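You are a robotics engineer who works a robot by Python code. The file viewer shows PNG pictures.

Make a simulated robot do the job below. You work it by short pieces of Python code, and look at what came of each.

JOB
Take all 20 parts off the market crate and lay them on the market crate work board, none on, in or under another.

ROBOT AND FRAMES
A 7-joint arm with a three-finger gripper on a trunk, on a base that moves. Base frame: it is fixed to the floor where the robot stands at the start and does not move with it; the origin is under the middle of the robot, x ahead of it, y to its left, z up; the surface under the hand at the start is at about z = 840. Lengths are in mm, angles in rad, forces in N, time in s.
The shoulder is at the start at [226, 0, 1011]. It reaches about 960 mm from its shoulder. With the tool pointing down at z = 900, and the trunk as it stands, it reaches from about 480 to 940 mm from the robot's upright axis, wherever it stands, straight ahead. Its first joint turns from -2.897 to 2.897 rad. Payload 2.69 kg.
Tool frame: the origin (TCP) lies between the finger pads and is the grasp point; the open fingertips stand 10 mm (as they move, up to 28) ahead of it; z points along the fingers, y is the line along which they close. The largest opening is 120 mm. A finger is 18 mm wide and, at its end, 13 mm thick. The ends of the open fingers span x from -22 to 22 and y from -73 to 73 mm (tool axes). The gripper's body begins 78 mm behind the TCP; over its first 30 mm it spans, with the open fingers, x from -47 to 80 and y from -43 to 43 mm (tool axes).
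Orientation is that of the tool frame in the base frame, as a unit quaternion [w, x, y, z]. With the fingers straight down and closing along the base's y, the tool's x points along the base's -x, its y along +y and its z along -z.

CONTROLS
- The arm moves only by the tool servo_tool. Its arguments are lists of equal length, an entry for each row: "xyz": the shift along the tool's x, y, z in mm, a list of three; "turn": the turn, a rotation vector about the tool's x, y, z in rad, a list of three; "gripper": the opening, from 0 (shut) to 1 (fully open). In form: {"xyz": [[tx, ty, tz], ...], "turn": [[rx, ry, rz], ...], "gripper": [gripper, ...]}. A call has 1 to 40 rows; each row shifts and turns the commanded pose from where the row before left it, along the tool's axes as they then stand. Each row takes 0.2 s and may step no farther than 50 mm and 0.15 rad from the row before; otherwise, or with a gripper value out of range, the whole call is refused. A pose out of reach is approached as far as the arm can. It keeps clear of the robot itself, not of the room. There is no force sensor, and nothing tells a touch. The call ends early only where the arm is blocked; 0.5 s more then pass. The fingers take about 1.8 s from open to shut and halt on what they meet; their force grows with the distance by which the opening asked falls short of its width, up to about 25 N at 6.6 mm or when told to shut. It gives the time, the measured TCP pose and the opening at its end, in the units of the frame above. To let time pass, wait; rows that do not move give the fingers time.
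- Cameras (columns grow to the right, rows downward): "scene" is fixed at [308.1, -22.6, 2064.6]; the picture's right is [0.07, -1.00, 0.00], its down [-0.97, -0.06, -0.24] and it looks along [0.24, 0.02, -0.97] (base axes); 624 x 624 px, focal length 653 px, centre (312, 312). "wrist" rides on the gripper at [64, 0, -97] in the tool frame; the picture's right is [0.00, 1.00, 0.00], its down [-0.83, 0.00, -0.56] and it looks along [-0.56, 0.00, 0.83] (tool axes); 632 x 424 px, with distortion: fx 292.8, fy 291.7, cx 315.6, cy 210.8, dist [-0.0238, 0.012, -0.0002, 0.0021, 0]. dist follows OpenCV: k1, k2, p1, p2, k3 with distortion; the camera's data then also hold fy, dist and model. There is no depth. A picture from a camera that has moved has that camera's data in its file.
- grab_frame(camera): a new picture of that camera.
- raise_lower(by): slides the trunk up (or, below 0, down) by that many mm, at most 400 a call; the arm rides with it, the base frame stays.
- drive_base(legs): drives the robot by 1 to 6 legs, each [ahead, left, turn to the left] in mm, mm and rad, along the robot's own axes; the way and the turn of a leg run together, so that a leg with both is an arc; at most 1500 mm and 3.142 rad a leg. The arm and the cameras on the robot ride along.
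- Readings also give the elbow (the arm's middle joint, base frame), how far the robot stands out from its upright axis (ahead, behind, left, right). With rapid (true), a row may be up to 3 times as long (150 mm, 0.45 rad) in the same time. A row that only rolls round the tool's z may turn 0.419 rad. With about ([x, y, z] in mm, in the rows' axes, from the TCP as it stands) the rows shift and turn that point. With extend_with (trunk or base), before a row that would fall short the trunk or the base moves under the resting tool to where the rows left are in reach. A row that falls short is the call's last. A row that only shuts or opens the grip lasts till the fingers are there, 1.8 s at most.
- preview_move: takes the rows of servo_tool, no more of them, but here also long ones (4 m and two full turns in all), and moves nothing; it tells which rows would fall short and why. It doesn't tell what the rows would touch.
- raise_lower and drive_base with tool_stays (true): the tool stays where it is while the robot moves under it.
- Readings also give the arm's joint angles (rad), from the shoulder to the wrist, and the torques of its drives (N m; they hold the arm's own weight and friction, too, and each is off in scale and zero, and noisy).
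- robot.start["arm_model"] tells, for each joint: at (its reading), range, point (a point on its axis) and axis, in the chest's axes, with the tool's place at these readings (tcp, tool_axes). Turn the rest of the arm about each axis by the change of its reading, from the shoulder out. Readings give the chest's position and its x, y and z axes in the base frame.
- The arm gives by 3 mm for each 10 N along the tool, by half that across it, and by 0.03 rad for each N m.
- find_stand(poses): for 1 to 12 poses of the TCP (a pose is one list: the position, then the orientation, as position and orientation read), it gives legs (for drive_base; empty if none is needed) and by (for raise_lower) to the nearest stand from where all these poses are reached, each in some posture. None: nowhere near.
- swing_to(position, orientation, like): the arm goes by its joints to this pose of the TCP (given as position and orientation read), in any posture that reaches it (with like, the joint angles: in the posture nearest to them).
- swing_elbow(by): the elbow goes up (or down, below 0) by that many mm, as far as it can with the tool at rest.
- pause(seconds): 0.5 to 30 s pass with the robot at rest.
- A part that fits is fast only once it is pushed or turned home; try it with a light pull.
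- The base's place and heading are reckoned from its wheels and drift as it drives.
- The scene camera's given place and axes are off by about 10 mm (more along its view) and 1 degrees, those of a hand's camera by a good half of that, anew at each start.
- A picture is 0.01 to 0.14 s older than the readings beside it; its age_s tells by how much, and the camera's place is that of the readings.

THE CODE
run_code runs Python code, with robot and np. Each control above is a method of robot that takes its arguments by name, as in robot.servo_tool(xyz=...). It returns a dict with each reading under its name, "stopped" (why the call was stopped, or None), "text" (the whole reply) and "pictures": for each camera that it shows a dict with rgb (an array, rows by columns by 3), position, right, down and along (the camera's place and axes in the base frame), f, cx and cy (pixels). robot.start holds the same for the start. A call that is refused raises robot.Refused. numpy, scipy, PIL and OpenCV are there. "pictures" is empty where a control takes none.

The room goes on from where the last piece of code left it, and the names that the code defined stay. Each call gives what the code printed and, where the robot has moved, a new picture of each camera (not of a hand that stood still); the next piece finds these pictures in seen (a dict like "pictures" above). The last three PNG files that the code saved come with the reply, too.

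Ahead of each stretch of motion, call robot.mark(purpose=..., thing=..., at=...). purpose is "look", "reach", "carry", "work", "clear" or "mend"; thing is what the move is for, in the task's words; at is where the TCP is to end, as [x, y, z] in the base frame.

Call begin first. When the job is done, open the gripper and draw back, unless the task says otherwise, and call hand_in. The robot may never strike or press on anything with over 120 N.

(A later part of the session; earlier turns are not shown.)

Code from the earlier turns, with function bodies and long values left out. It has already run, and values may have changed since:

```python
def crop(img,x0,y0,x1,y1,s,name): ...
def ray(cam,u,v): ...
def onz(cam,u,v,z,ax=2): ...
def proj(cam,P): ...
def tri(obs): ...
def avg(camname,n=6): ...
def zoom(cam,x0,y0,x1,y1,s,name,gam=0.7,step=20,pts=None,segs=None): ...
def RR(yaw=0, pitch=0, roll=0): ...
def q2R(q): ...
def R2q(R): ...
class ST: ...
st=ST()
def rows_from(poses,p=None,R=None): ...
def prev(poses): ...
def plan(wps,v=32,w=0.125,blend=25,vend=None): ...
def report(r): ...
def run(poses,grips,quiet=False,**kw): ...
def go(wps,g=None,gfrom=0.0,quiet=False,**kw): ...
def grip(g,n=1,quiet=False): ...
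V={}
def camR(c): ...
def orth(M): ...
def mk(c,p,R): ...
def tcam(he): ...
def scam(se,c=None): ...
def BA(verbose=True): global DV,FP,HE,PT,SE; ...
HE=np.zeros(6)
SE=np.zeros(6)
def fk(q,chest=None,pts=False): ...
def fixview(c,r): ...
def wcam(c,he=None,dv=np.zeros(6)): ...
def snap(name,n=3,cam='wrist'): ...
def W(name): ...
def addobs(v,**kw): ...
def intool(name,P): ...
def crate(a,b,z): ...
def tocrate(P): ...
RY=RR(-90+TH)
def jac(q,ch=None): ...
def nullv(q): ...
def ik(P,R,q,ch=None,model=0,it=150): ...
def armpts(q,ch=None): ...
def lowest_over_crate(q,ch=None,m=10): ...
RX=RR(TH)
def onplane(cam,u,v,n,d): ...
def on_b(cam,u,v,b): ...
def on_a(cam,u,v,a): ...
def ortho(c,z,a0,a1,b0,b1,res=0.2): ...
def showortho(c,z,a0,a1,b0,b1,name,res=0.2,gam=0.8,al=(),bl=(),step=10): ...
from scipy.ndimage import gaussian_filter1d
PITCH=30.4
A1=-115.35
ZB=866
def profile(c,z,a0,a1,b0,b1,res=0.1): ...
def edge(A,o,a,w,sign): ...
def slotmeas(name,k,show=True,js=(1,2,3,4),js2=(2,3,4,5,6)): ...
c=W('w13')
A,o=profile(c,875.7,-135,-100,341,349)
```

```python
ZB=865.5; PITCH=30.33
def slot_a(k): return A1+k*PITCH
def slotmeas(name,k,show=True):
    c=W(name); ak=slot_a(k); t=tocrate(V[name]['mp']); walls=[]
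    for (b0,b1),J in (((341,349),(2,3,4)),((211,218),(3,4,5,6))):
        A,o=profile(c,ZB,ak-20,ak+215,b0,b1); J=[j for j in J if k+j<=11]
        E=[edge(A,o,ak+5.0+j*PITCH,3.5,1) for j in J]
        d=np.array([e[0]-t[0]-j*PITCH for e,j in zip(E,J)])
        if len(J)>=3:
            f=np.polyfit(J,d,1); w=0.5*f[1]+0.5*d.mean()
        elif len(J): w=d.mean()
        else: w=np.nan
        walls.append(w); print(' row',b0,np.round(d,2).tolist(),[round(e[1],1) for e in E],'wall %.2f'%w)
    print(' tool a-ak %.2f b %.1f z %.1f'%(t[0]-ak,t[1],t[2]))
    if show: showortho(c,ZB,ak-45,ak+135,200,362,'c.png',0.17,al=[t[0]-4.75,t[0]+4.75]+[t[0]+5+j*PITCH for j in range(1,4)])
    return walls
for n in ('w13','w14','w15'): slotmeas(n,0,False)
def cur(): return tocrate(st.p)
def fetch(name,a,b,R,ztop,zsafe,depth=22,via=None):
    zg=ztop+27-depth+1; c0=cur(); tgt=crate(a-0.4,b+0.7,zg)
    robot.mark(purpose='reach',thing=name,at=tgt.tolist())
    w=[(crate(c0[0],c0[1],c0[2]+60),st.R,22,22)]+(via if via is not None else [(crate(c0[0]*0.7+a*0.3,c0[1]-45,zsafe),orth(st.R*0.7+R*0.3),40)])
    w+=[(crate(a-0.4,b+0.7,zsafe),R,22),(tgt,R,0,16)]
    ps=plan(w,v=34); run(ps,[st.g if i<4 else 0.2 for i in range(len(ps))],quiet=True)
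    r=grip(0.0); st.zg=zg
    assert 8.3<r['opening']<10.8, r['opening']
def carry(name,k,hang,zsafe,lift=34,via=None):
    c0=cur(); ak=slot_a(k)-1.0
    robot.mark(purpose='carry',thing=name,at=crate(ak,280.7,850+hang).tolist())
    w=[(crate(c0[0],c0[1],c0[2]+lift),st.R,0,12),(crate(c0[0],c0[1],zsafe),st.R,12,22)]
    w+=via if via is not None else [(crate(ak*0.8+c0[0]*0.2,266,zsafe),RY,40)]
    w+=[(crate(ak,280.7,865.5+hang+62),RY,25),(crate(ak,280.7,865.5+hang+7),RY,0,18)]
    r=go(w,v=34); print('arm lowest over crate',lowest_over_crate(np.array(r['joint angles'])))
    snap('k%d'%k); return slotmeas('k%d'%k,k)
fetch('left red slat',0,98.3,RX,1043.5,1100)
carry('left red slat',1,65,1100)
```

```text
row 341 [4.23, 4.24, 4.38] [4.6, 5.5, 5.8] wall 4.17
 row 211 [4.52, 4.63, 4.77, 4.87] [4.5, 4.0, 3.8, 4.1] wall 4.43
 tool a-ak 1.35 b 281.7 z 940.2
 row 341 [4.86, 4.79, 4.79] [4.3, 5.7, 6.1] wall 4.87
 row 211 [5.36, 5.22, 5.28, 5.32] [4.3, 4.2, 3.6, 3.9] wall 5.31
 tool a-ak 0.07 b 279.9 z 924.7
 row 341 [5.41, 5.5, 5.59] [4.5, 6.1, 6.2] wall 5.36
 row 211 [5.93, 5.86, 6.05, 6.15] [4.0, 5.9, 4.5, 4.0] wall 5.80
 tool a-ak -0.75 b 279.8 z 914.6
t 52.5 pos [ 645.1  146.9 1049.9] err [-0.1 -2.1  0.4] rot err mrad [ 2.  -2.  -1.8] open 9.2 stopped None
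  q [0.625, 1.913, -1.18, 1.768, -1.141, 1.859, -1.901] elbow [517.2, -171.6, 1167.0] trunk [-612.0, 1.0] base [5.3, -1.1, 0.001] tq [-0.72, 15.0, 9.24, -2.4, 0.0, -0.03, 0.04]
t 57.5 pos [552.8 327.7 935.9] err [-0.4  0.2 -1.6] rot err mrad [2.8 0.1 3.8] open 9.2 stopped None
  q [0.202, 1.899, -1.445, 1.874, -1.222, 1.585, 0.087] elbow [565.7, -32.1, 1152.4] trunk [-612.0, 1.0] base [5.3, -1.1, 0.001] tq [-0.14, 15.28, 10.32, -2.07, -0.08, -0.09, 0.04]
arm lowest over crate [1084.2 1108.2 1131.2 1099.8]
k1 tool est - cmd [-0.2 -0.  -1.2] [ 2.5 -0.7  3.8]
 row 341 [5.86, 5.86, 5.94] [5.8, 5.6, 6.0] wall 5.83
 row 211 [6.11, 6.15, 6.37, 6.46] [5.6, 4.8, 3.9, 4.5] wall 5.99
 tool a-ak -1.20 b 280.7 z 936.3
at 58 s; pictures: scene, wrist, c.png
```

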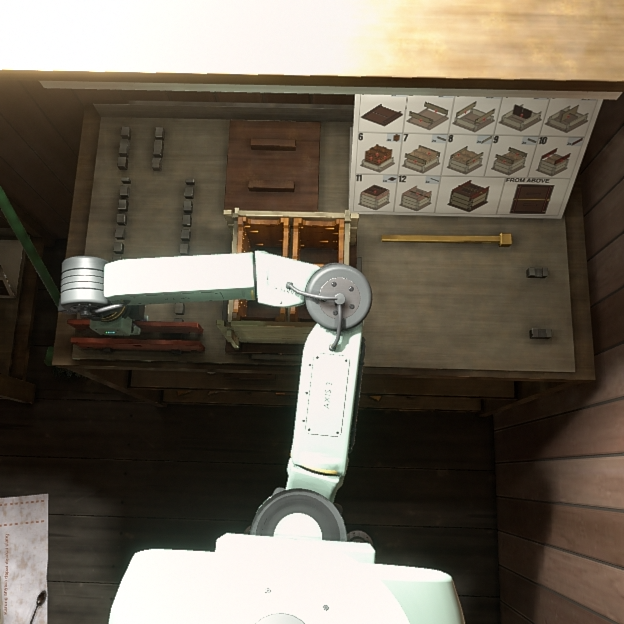

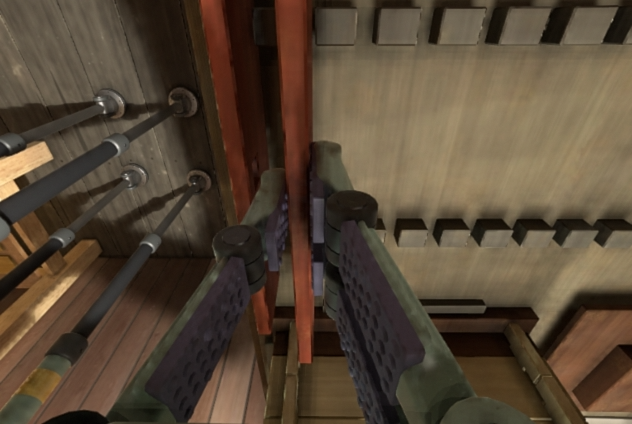

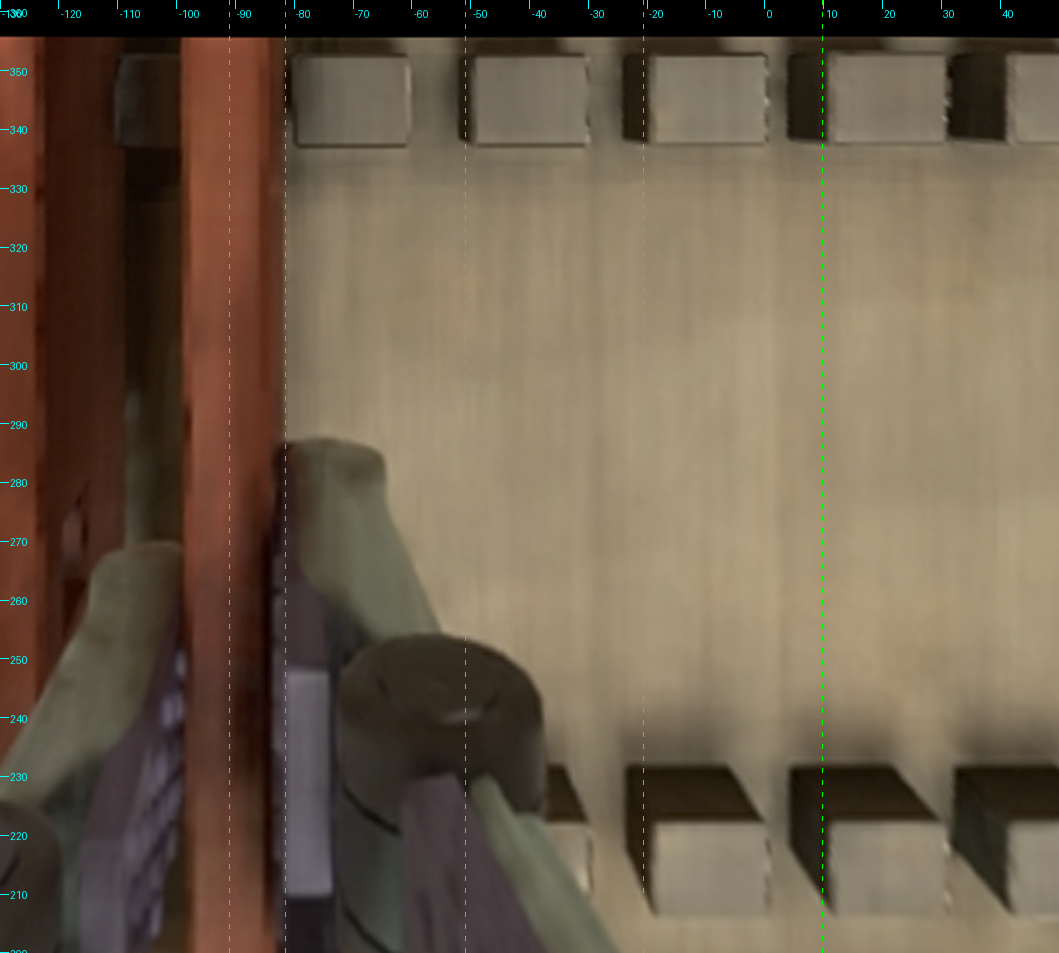

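```python
def zerr(r):
    P,Q=fk(r['joint angles'],r['chest position']); return 0.5*(P[2]+r['position'][2])-st.p[2]
def seat(name,walls,hang,target=5.1,zb=850,zt=865.5,gopen=17):
    c0=cur(); d=float(np.nanmean(walls))-target; print('shift %.2f'%d); assert abs(d)<3.0
    a=c0[0]+d
    r=run([(crate(a,c0[1],c0[2]-2),st.R),(crate(a,c0[1],c0[2]-6.5),st.R),(crate(a,c0[1],zt+hang-4.5),st.R)],[0]*3,quiet=True)
    e=zerr(r); print('entry zerr %.1f'%e,r['joint torques'])
    assert e<1.2,'not entered'
    zf=zb+hang+0.2; z1=cur()[2]
    r=run([(crate(a,c0[1],z1+(zf-z1)*t),st.R) for t in (0.6,1)],[0]*2,quiet=True); print('bottom zerr %.1f'%zerr(r),r['joint torques'])
    assert zerr(r)<3.0,'not down'
    robot.mark(purpose='clear',thing=name,at=crate(a,c0[1],zf+60).tolist())
    grip(gopen/120,quiet=True)
seat('left red slat',[5.83,5.99],65)
S=snap('s16',3,'scene'); zoom(S,200,190,380,370,6,'a.png',0.7,10)
```

```text
shift 0.81
entry zerr -1.1 [-0.17, 15.17, 10.04, -1.77, -0.16, -0.13, 0.02]
bottom zerr -0.2 [-0.26, 14.96, 10.26, -1.71, -0.13, -0.15, -0.01]
at 60 s; pictures: scene, wrist, a.png
```

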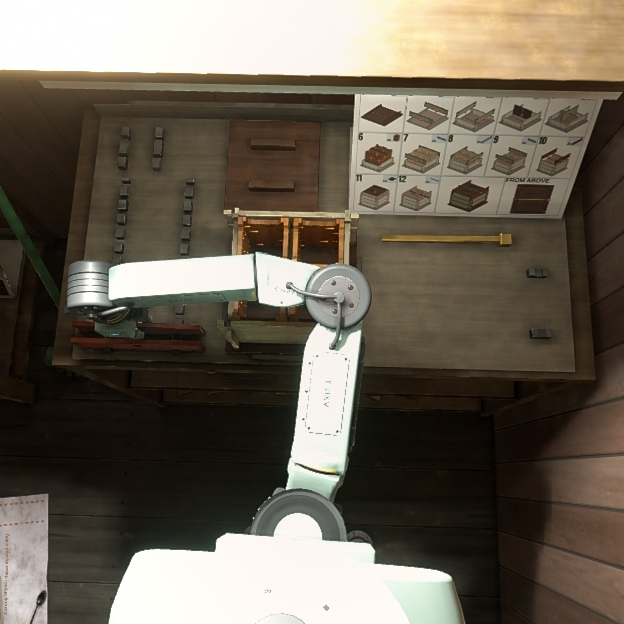

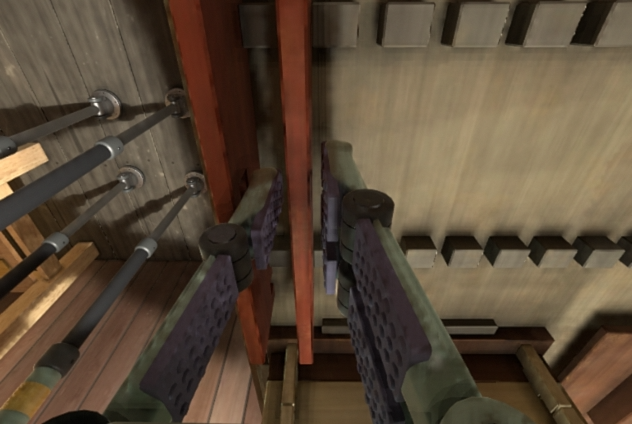

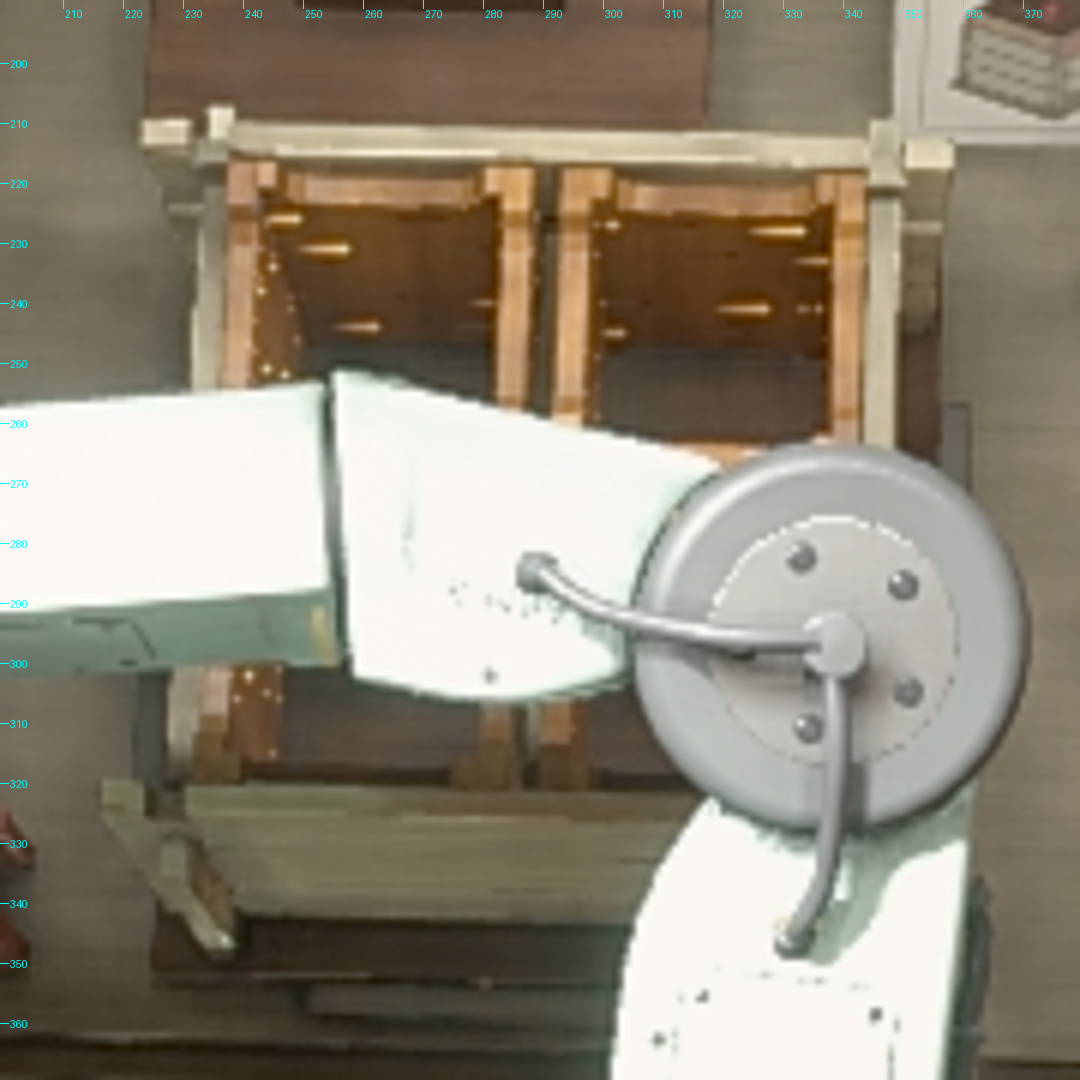

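```python
zoom(V['w11'],305,70,632,275,4,'a.png',0.8,10); zoom(V['w12'],305,60,600,255,4.3,'b.png',0.8,10); zoom(V['s9'],225,205,350,330,9,'c.png',0.8,5)
```

```text
at 60 s; pictures: a.png, b.png, c.png
```

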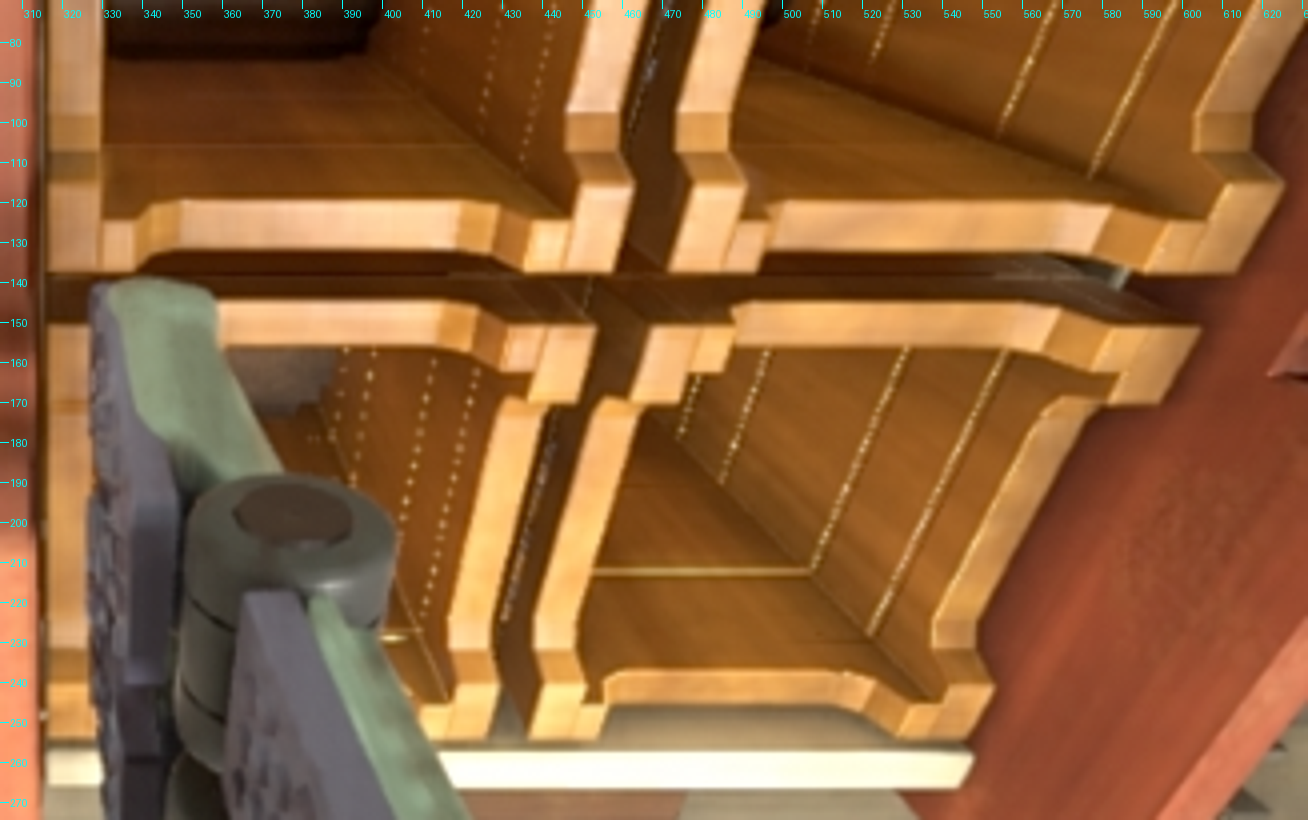

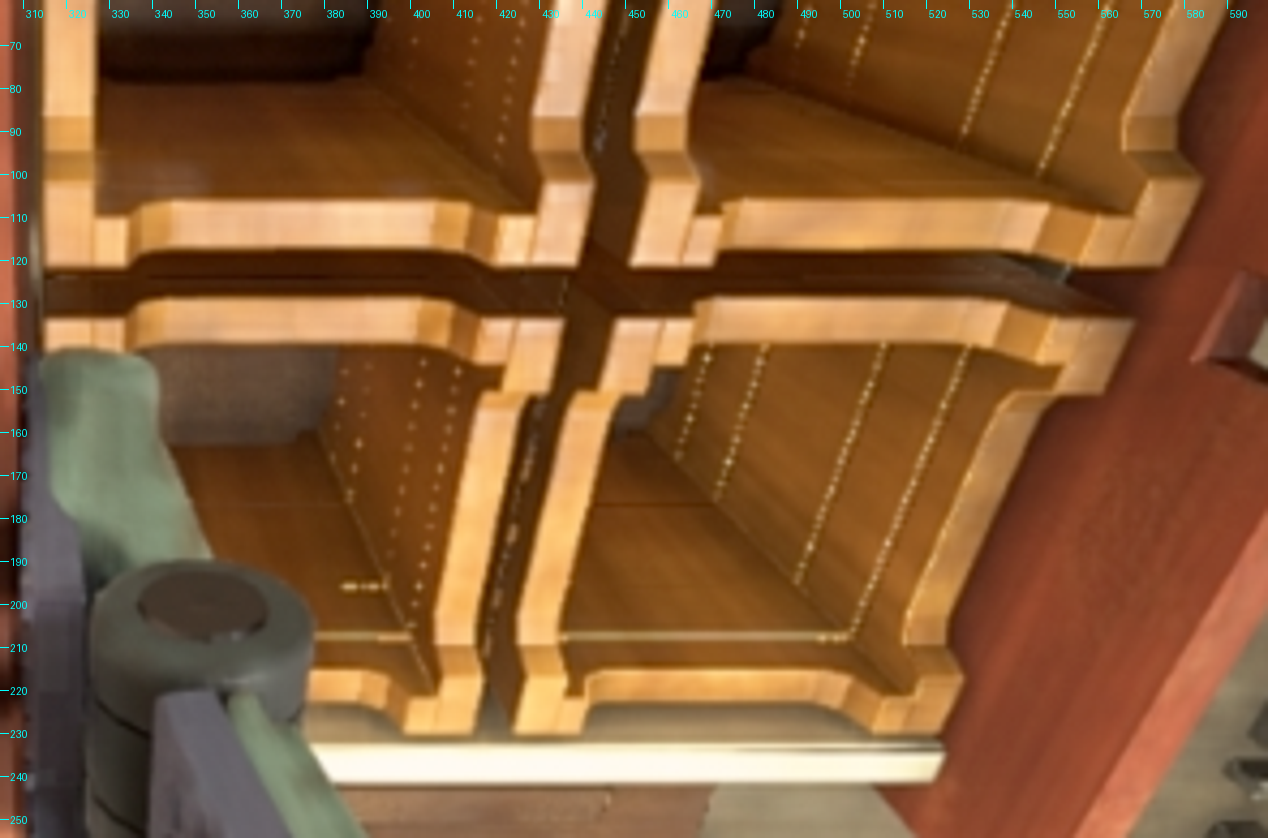

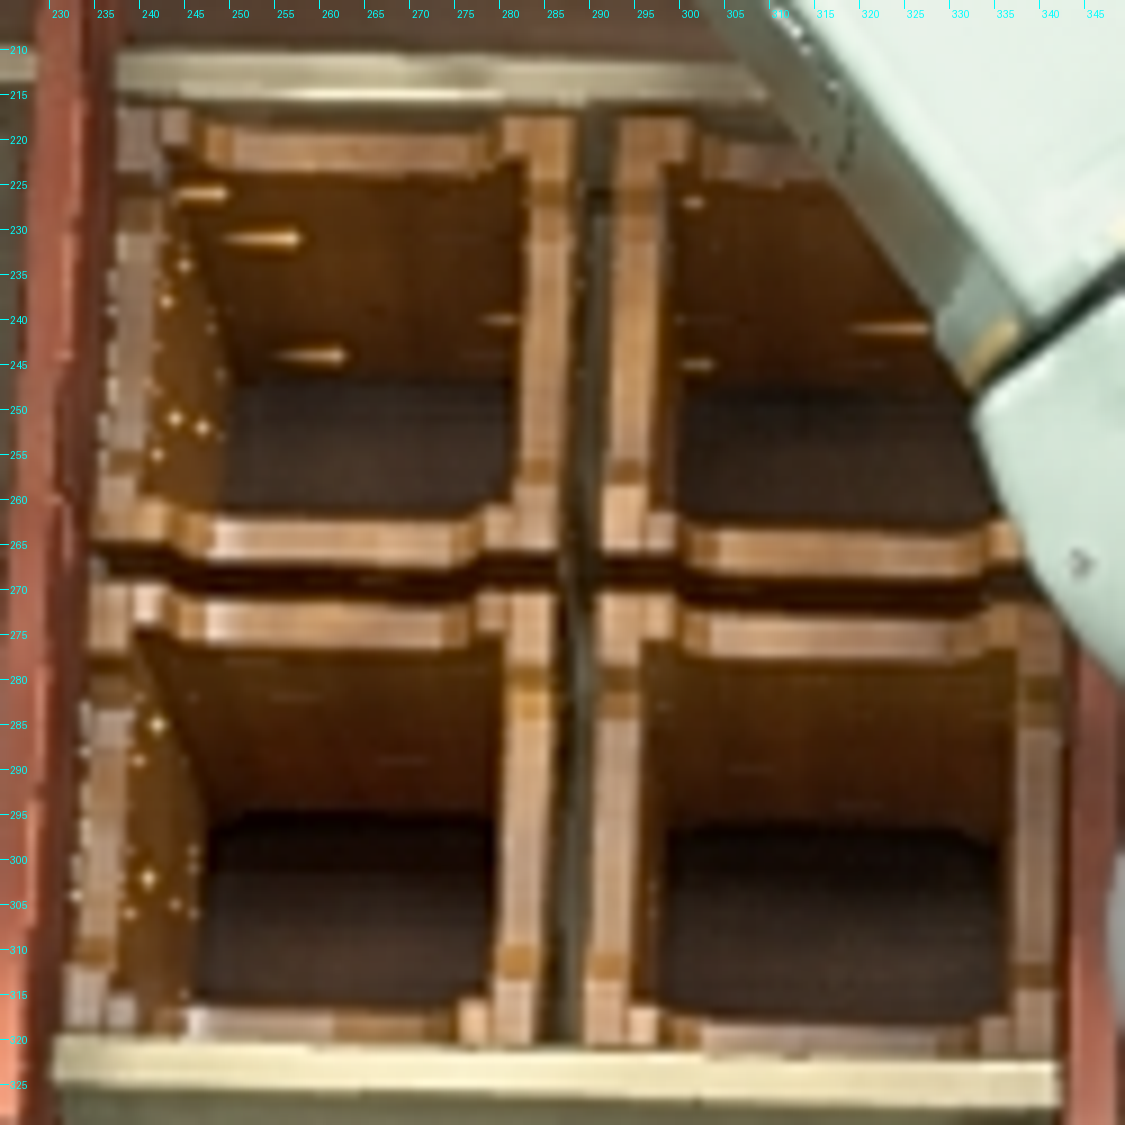

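```python
SC=scam(SE); A_=W('w11'); B_=W('w12')
T={'post FL basket near-right':((285.8,265.7),(465.5,150.5),(447.5,133.3)),
'post NL basket far-right':((285.5,270.3),(471.5,137.3),(451,121.3)),
'post NR far-left':((290.8,270.5),(458,137.3),(439,121.3)),
'post FL far-right':((288,217.3),(436.5,254.3),(424,230)),
'post FL far-left':((237.7,216.3),(546,254.5),(523.5,230)),
'post FL near-left':((235.3,264.7),(604.3,151),(568.5,133.3)),
'rim NR far wall, left end inner':((303.3,277.3),(418.5,119.3),(405.5,105.7)),
'rim NL far wall, left end inner':((247.3,276),(573,120),(541,105.5)),
'rim FL near wall, left end outer':((248,266),(560,145),(531,128.5)),
's9 far inner/left':(None,(547.5,257.5),(524,232.5)),
'floor NR far-left':((298.5,297),(396,82),(388.5,76.5)),}
for k,(s,a,b) in T.items():
    ob=[(A_,*a),(B_,*b)]+([(SC,*s)] if s else []); P,e=tri(ob); print(k,tocrate(P),np.array(e))
print('far wall rim outer',on_a(A_,485,246,91),'post',on_a(A_,535,254.5,91),'slat inner top',on_a(A_,485,257.3,93.5),on_a(A_,485,266.5,103),on_b(A_,547.5,257.5,94),on_b(A_,544,266.5,94))
showortho(A_,997,-75,115,-105,105,'a.png',0.2)
```

```text
post FL basket near-right [   4.5    4.9 1004. ] [1.5 1.2 0.3]
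post NL basket far-right [  -4.6    4.9 1005.7] [0.8 0.7 0.1]
post NR far-left [  -5.1   -4.2 1007. ] [0.8 0.7 0.1]
post FL far-right [  91.6    4.4 1007.1] [0.8 0.7 0.1]
post FL far-left [  90.9   92.2 1007.9] [1.4 1.2 0.1]
post FL near-left [   3.    91.2 1007.6] [1.9 1.2 0.4]
rim NR far wall, left end inner [-11.9 -25.4 991.4] [1.  0.9 0.1]
rim NL far wall, left end inner [-13.7  70.9 997.2] [1.8 1.2 0.3]
rim FL near wall, left end outer [  3.5  70.7 996.9] [1.2 1.4 0.2]
s9 far inner/left [  96.4   97.1 1005.1] [0.7 0.6]
floor NR far-left [-14.3 -12.8 868.5] [0.2 0.3 0.2]
far wall rim outer [ 91.   47.3 997.4] post [  91.    82.4 1007.9] slat inner top [  93.5   42.8 1008.4] [ 103.    45.5 1009.1] [  94.4   94.  1007.7] [ 103.    94.  1009.1]
at 60 s; pictures: a.png
```

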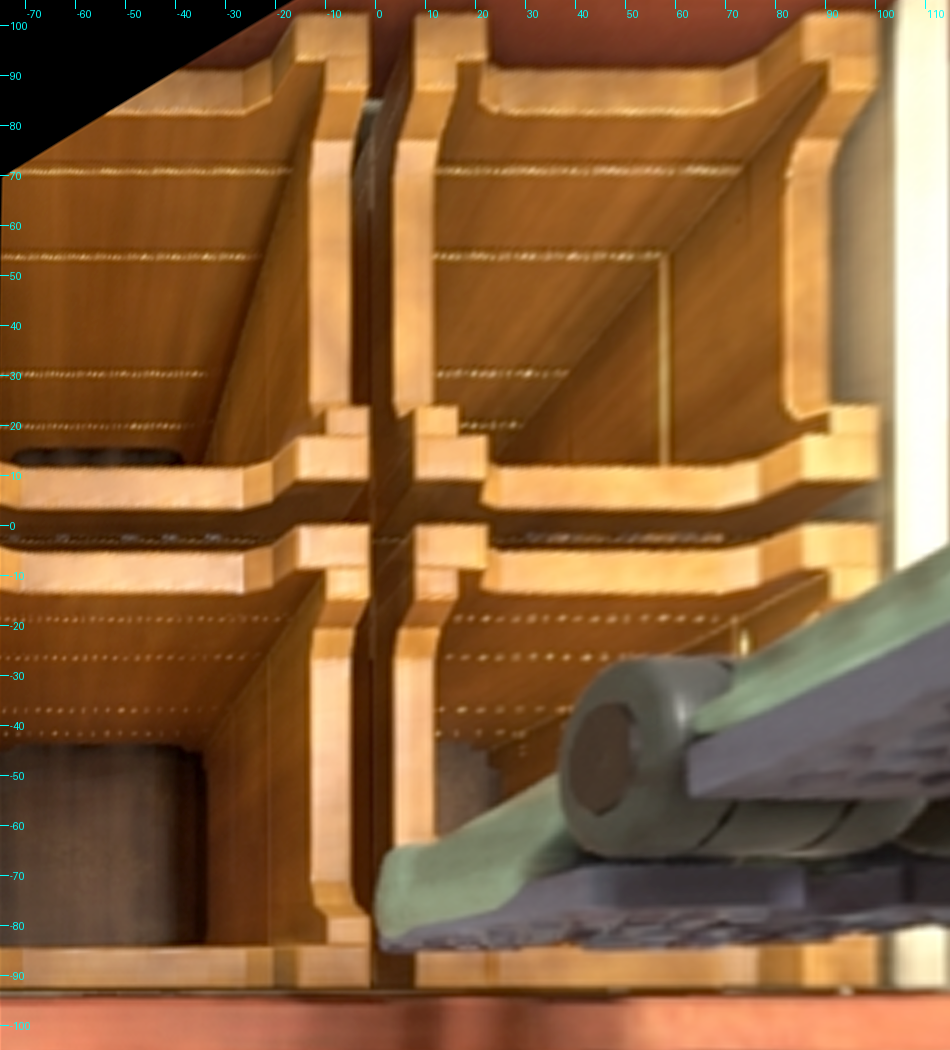

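```python
tgt=crate(-98.8,49,1026.5)
wps=[(crate(cur()[0],cur()[1],975),RY,22,22),(crate(-90,215,1068),RY,40),(crate(-98.8,49,1068),RY,20),(crate(-98.8,49,1044),RY,0,16)]
print(prev([(w[0],w[1]) for w in wps]+[(tgt,RY),(crate(-98.8,49,1090),RY)]))
robot.mark(purpose='reach',thing='near slat of the top course',at=tgt.tolist())
ps=plan(wps,v=34); r=run(ps,[st.g if i<4 else 0.18 for i in range(len(ps))])
snap('w17'); zoom(V['w17'],0,0,632,424,2,'a.png',0.9,50); print(tocrate(V['w17']['mp']))
showortho(W('w17'),1008.7,-140,20,-110,125,'b.png',0.22,al=[-103.2,-93.8],bl=[27,71])
```

```text
every row is in reach
t 63.3 pos [ 550.    95.2 1043.9] err [ 1.3 -0.3 -0.1] rot err mrad [2.8 0.1 3.8] open 21.7 stopped None
  q [0.873, 1.89, -1.019, 2.11, -0.995, 1.836, -0.201] elbow [466.8, -236.6, 1163.3] trunk [-612.0, 1.0] base [5.3, -1.1, 0.001] tq [-0.45, 12.4, 8.3, -3.59, -0.09, -0.04, 0.07]
w17 tool est - cmd [ 0.3 -0.4 -0.5] [ 2.6 -0.6  4. ]
[ -98.5   48.6 1043.5]
at 63 s; pictures: scene, wrist, a.png, b.png
```

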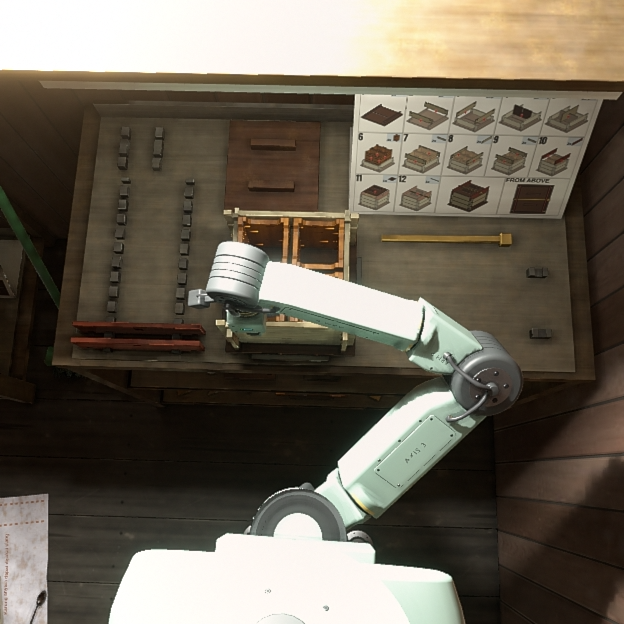

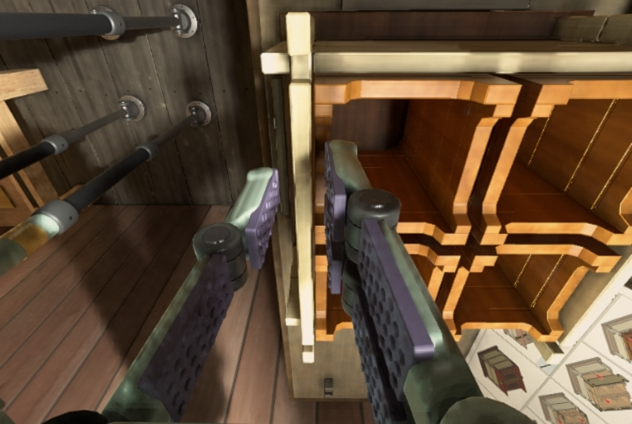

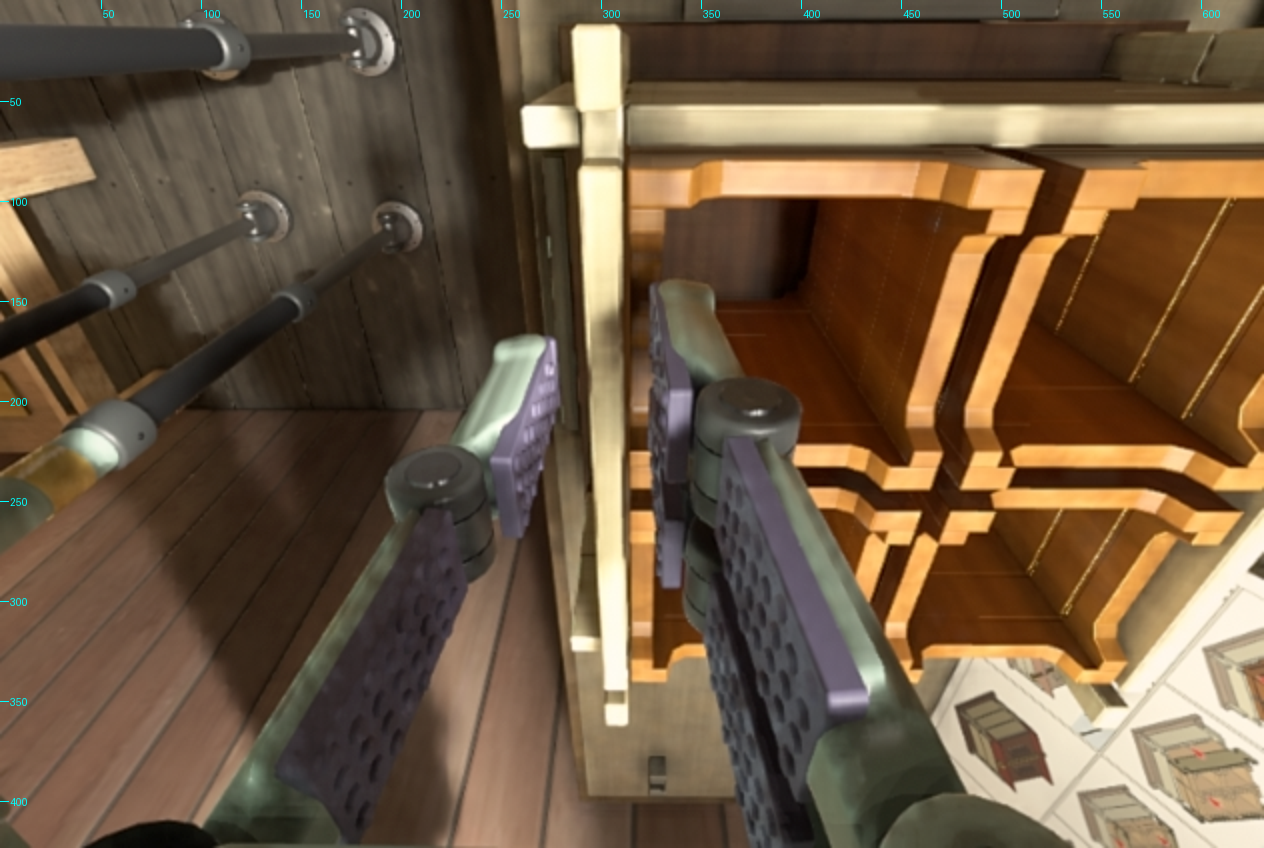

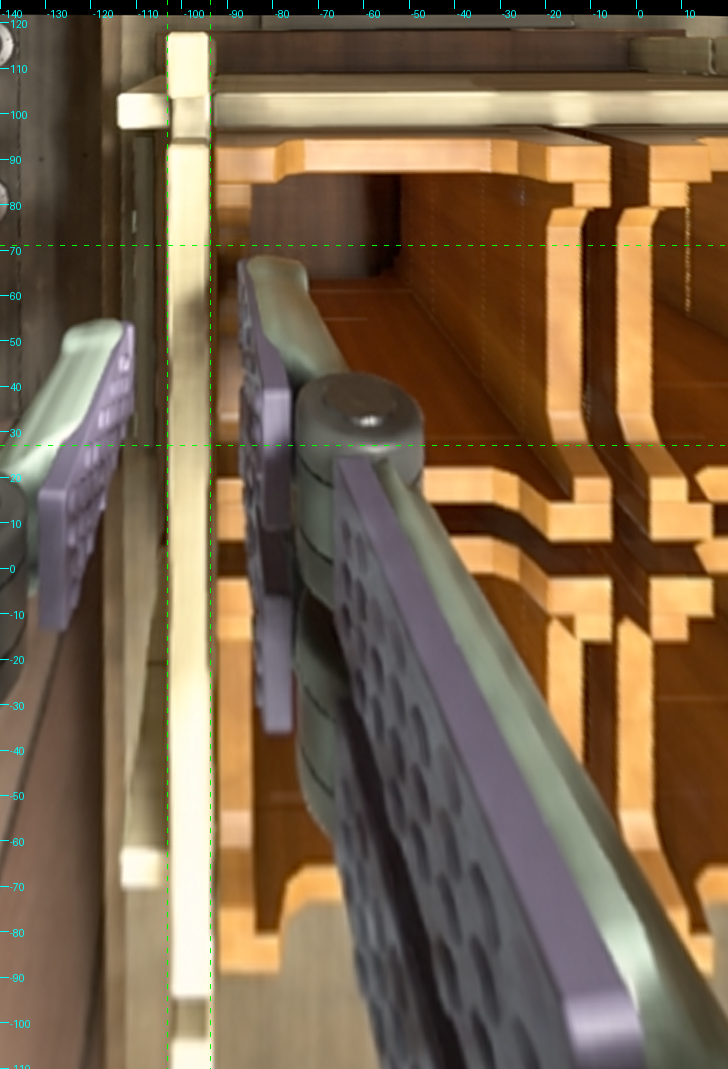

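```python
r=go([(crate(-98.7,48.8,1025.7),RY)],v=12)
r=grip(0.0)
robot.mark(purpose='carry',thing='near slat of the top course',at=crate(slot_a(2),329,914.5).tolist())
r=go([(crate(-98.7,48.8,1062),RY)],v=11)
snap('w18'); zoom(V['w18'],0,0,632,424,2,'a.png',0.9,50)
```

```text
t 64.3 pos [ 549.6   93.9 1023.6] err [ 0.8 -1.4 -2.1] rot err mrad [2.8 0.1 3.8] open 21.7 stopped None
  q [0.88, 1.866, -1.051, 2.149, -1.026, 1.812, -0.194] elbow [465.9, -242.5, 1155.4] trunk [-612.0, 1.0] base [5.3, -1.1, 0.001] tq [-0.85, 12.64, 8.31, -3.46, -0.01, -0.04, 0.07]
t 65.3 pos [ 549.7   94.  1023.7] err [ 0.9 -1.3 -2. ] rot err mrad [2.8 0.1 3.8] open 9.5 stopped None
  q [0.88, 1.866, -1.051, 2.149, -1.026, 1.812, -0.194] elbow [465.9, -242.5, 1155.4] trunk [-612.0, 1.0] base [5.3, -1.1, 0.001] tq [-0.41, 12.26, 8.3, -3.27, -0.08, -0.06, 0.05]
t 66.7 pos [ 548.6   94.3 1061.8] err [-0.2 -1.  -0.2] rot err mrad [4.2 1.5 3.8] open 9.5 stopped None
  q [0.869, 1.913, -0.99, 2.077, -0.967, 1.862, -0.206] elbow [462.2, -233.4, 1174.1] trunk [-612.0, 1.0] base [5.3, -1.1, 0.001] tq [-0.73, 12.31, 8.25, -3.73, -0.04, 0.06, 0.03]
w18 tool est - cmd [-0.9 -1.1 -1.1] [ 2.7 -0.1  3.9]
at 67 s; pictures: scene, wrist, a.png
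```

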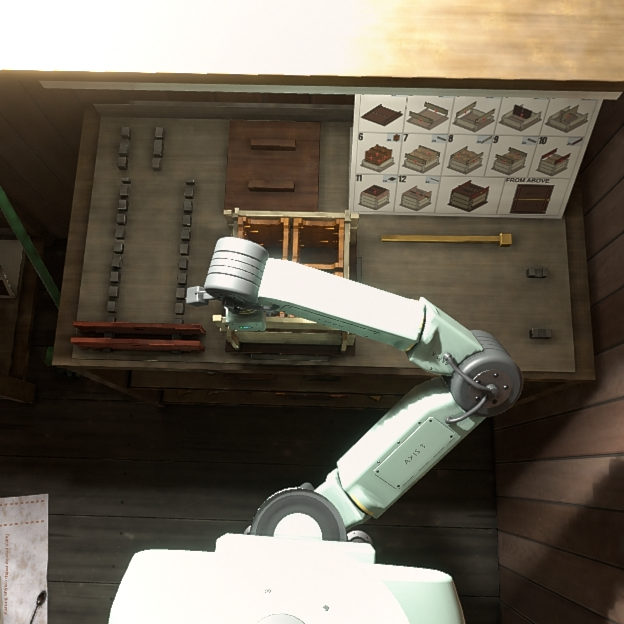

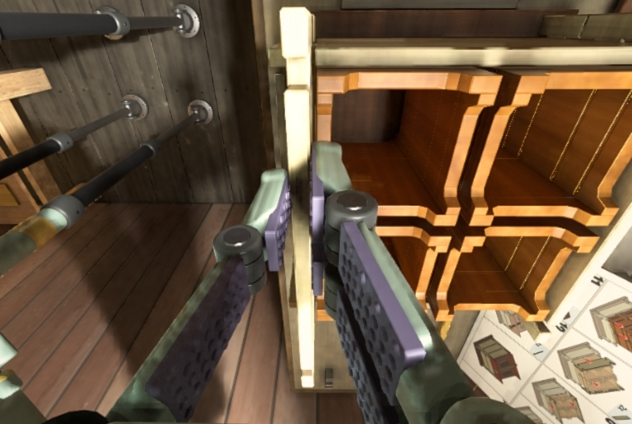

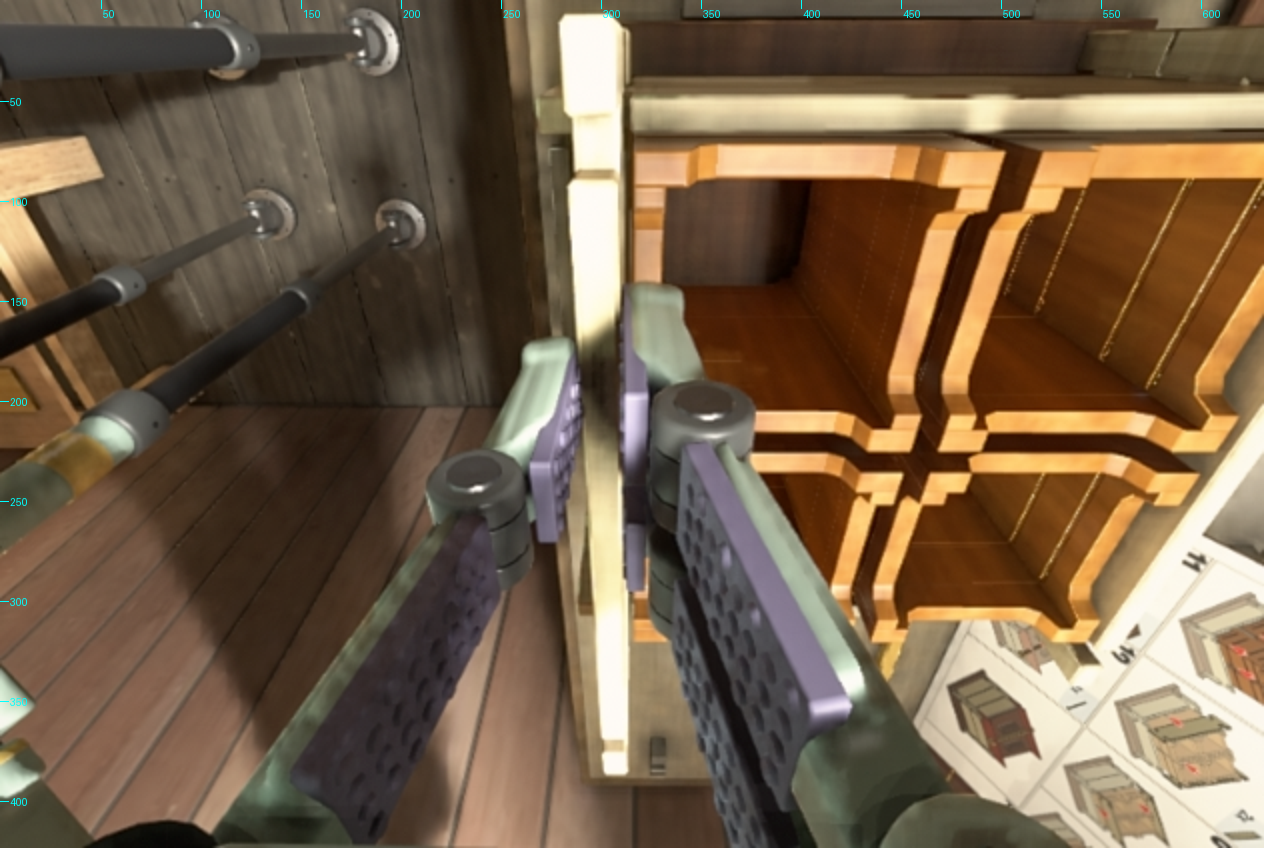

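```python
TC=tcam(HE)
print(proj(TC,[[69,0,15.6],[-165,0,15.6]]))
print([onz(TC,*uv,15.6) for uv in [(294,7),(280,20),(308,20),(306.5,386.5),(300.5,384),(312.5,384)]])
def carry(name,k,hang,zsafe,lift=34,via=None,boff=0,R=None):
    c0=cur(); ak=slot_a(k)-0.3; bb=280.7+boff; R=RY if R is None else R
    robot.mark(purpose='carry',thing=name,at=crate(ak,bb,850+hang).tolist())
    w=[]
    if lift: w+=[(crate(c0[0],c0[1],c0[2]+lift),st.R,0,12)]
    if c0[2]+lift<zsafe-1: w+=[(crate(c0[0],c0[1],zsafe),st.R,12,22)]
    w+=via if via is not None else [(crate(ak*0.8+c0[0]*0.2,bb-12,zsafe),R,35)]
    w+=[(crate(ak,bb,865.5+hang+62),R,25),(crate(ak,bb,865.5+hang+7),R,0,18)]
    r=go(w,v=34); print('arm lowest over crate',lowest_over_crate(np.array(r['joint angles'])))
    snap('k%d'%k); return slotmeas('k%d'%k,k)
wl=carry('near slat of the top course',2,63.8,1086,lift=0,boff=48)
```

```text
[[294.3  11.3]
 [307.3 384.2]]
[array([70.1, -0. , 15.6]), array([66.7, -4.7, 15.6]), array([66.7,  4.3, 15.6]), array([-168.5,   -0.7,   15.6]), array([-164.7,   -5.2,   15.6]), array([-164.6,    3.9,   15.6])]
t 70.4 pos [582.7 374.7 935.7] err [ 0.2 -1.9 -0.6] rot err mrad [2.8 0.1 1. ] open 9.5 stopped None
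  q [0.065, 1.895, -1.51, 1.672, -1.241, 1.592, 0.012] elbow [565.9, 13.4, 1151.5] trunk [-612.0, 1.0] base [5.3, -1.1, 0.001] tq [-1.29, 17.93, 10.36, -2.18, 0.03, 0.08, -0.03]
arm lowest over crate [1082.5 1105.5 1128.8 1097.8]
k2 tool est - cmd [-0.3 -2.2 -0.3] [2.8 0.5 3.2]
 row 341 [4.75, 4.89, 5.06] [5.6, 5.2, 4.8] wall 4.67
 row 211 [5.37, 5.33, 5.43, 5.77] [3.5, 4.8, 3.5, 3.5] wall 5.19
 tool a-ak -0.71 b 326.5 z 936.0
at 70 s; pictures: scene, wrist, c.png
```

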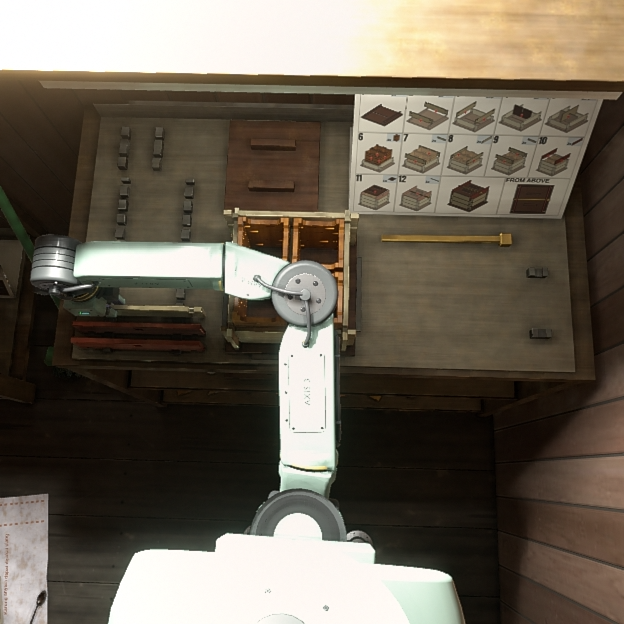

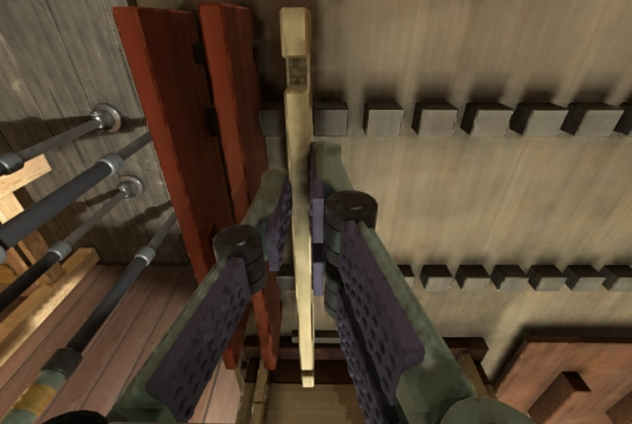

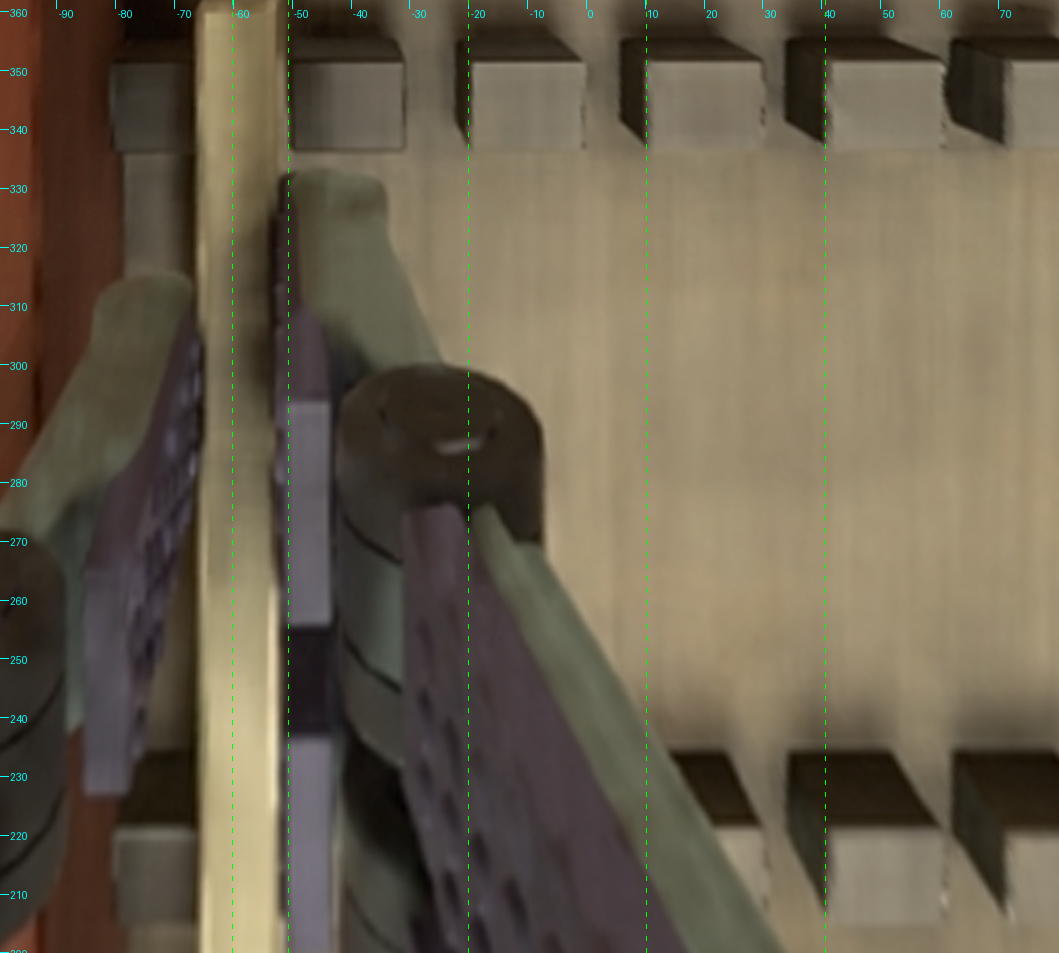

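```python
seat('near slat of the top course',wl,63.8)
snap('w19'); zoom(V['w19'],0,0,632,424,2,'a.png',0.9,50)
```

```text
shift -0.17
entry zerr -0.4 [-0.19, 17.21, 10.53, -1.74, -0.22, -0.11, 0.0]
bottom zerr 0.4 [-1.2, 16.04, 9.03, -1.07, -0.21, -0.2, 0.07]
w19 tool est - cmd [-0.4 -1.6 -0.9] [ 3.3 -0.4  3.2]
at 73 s; pictures: scene, wrist, a.png
```

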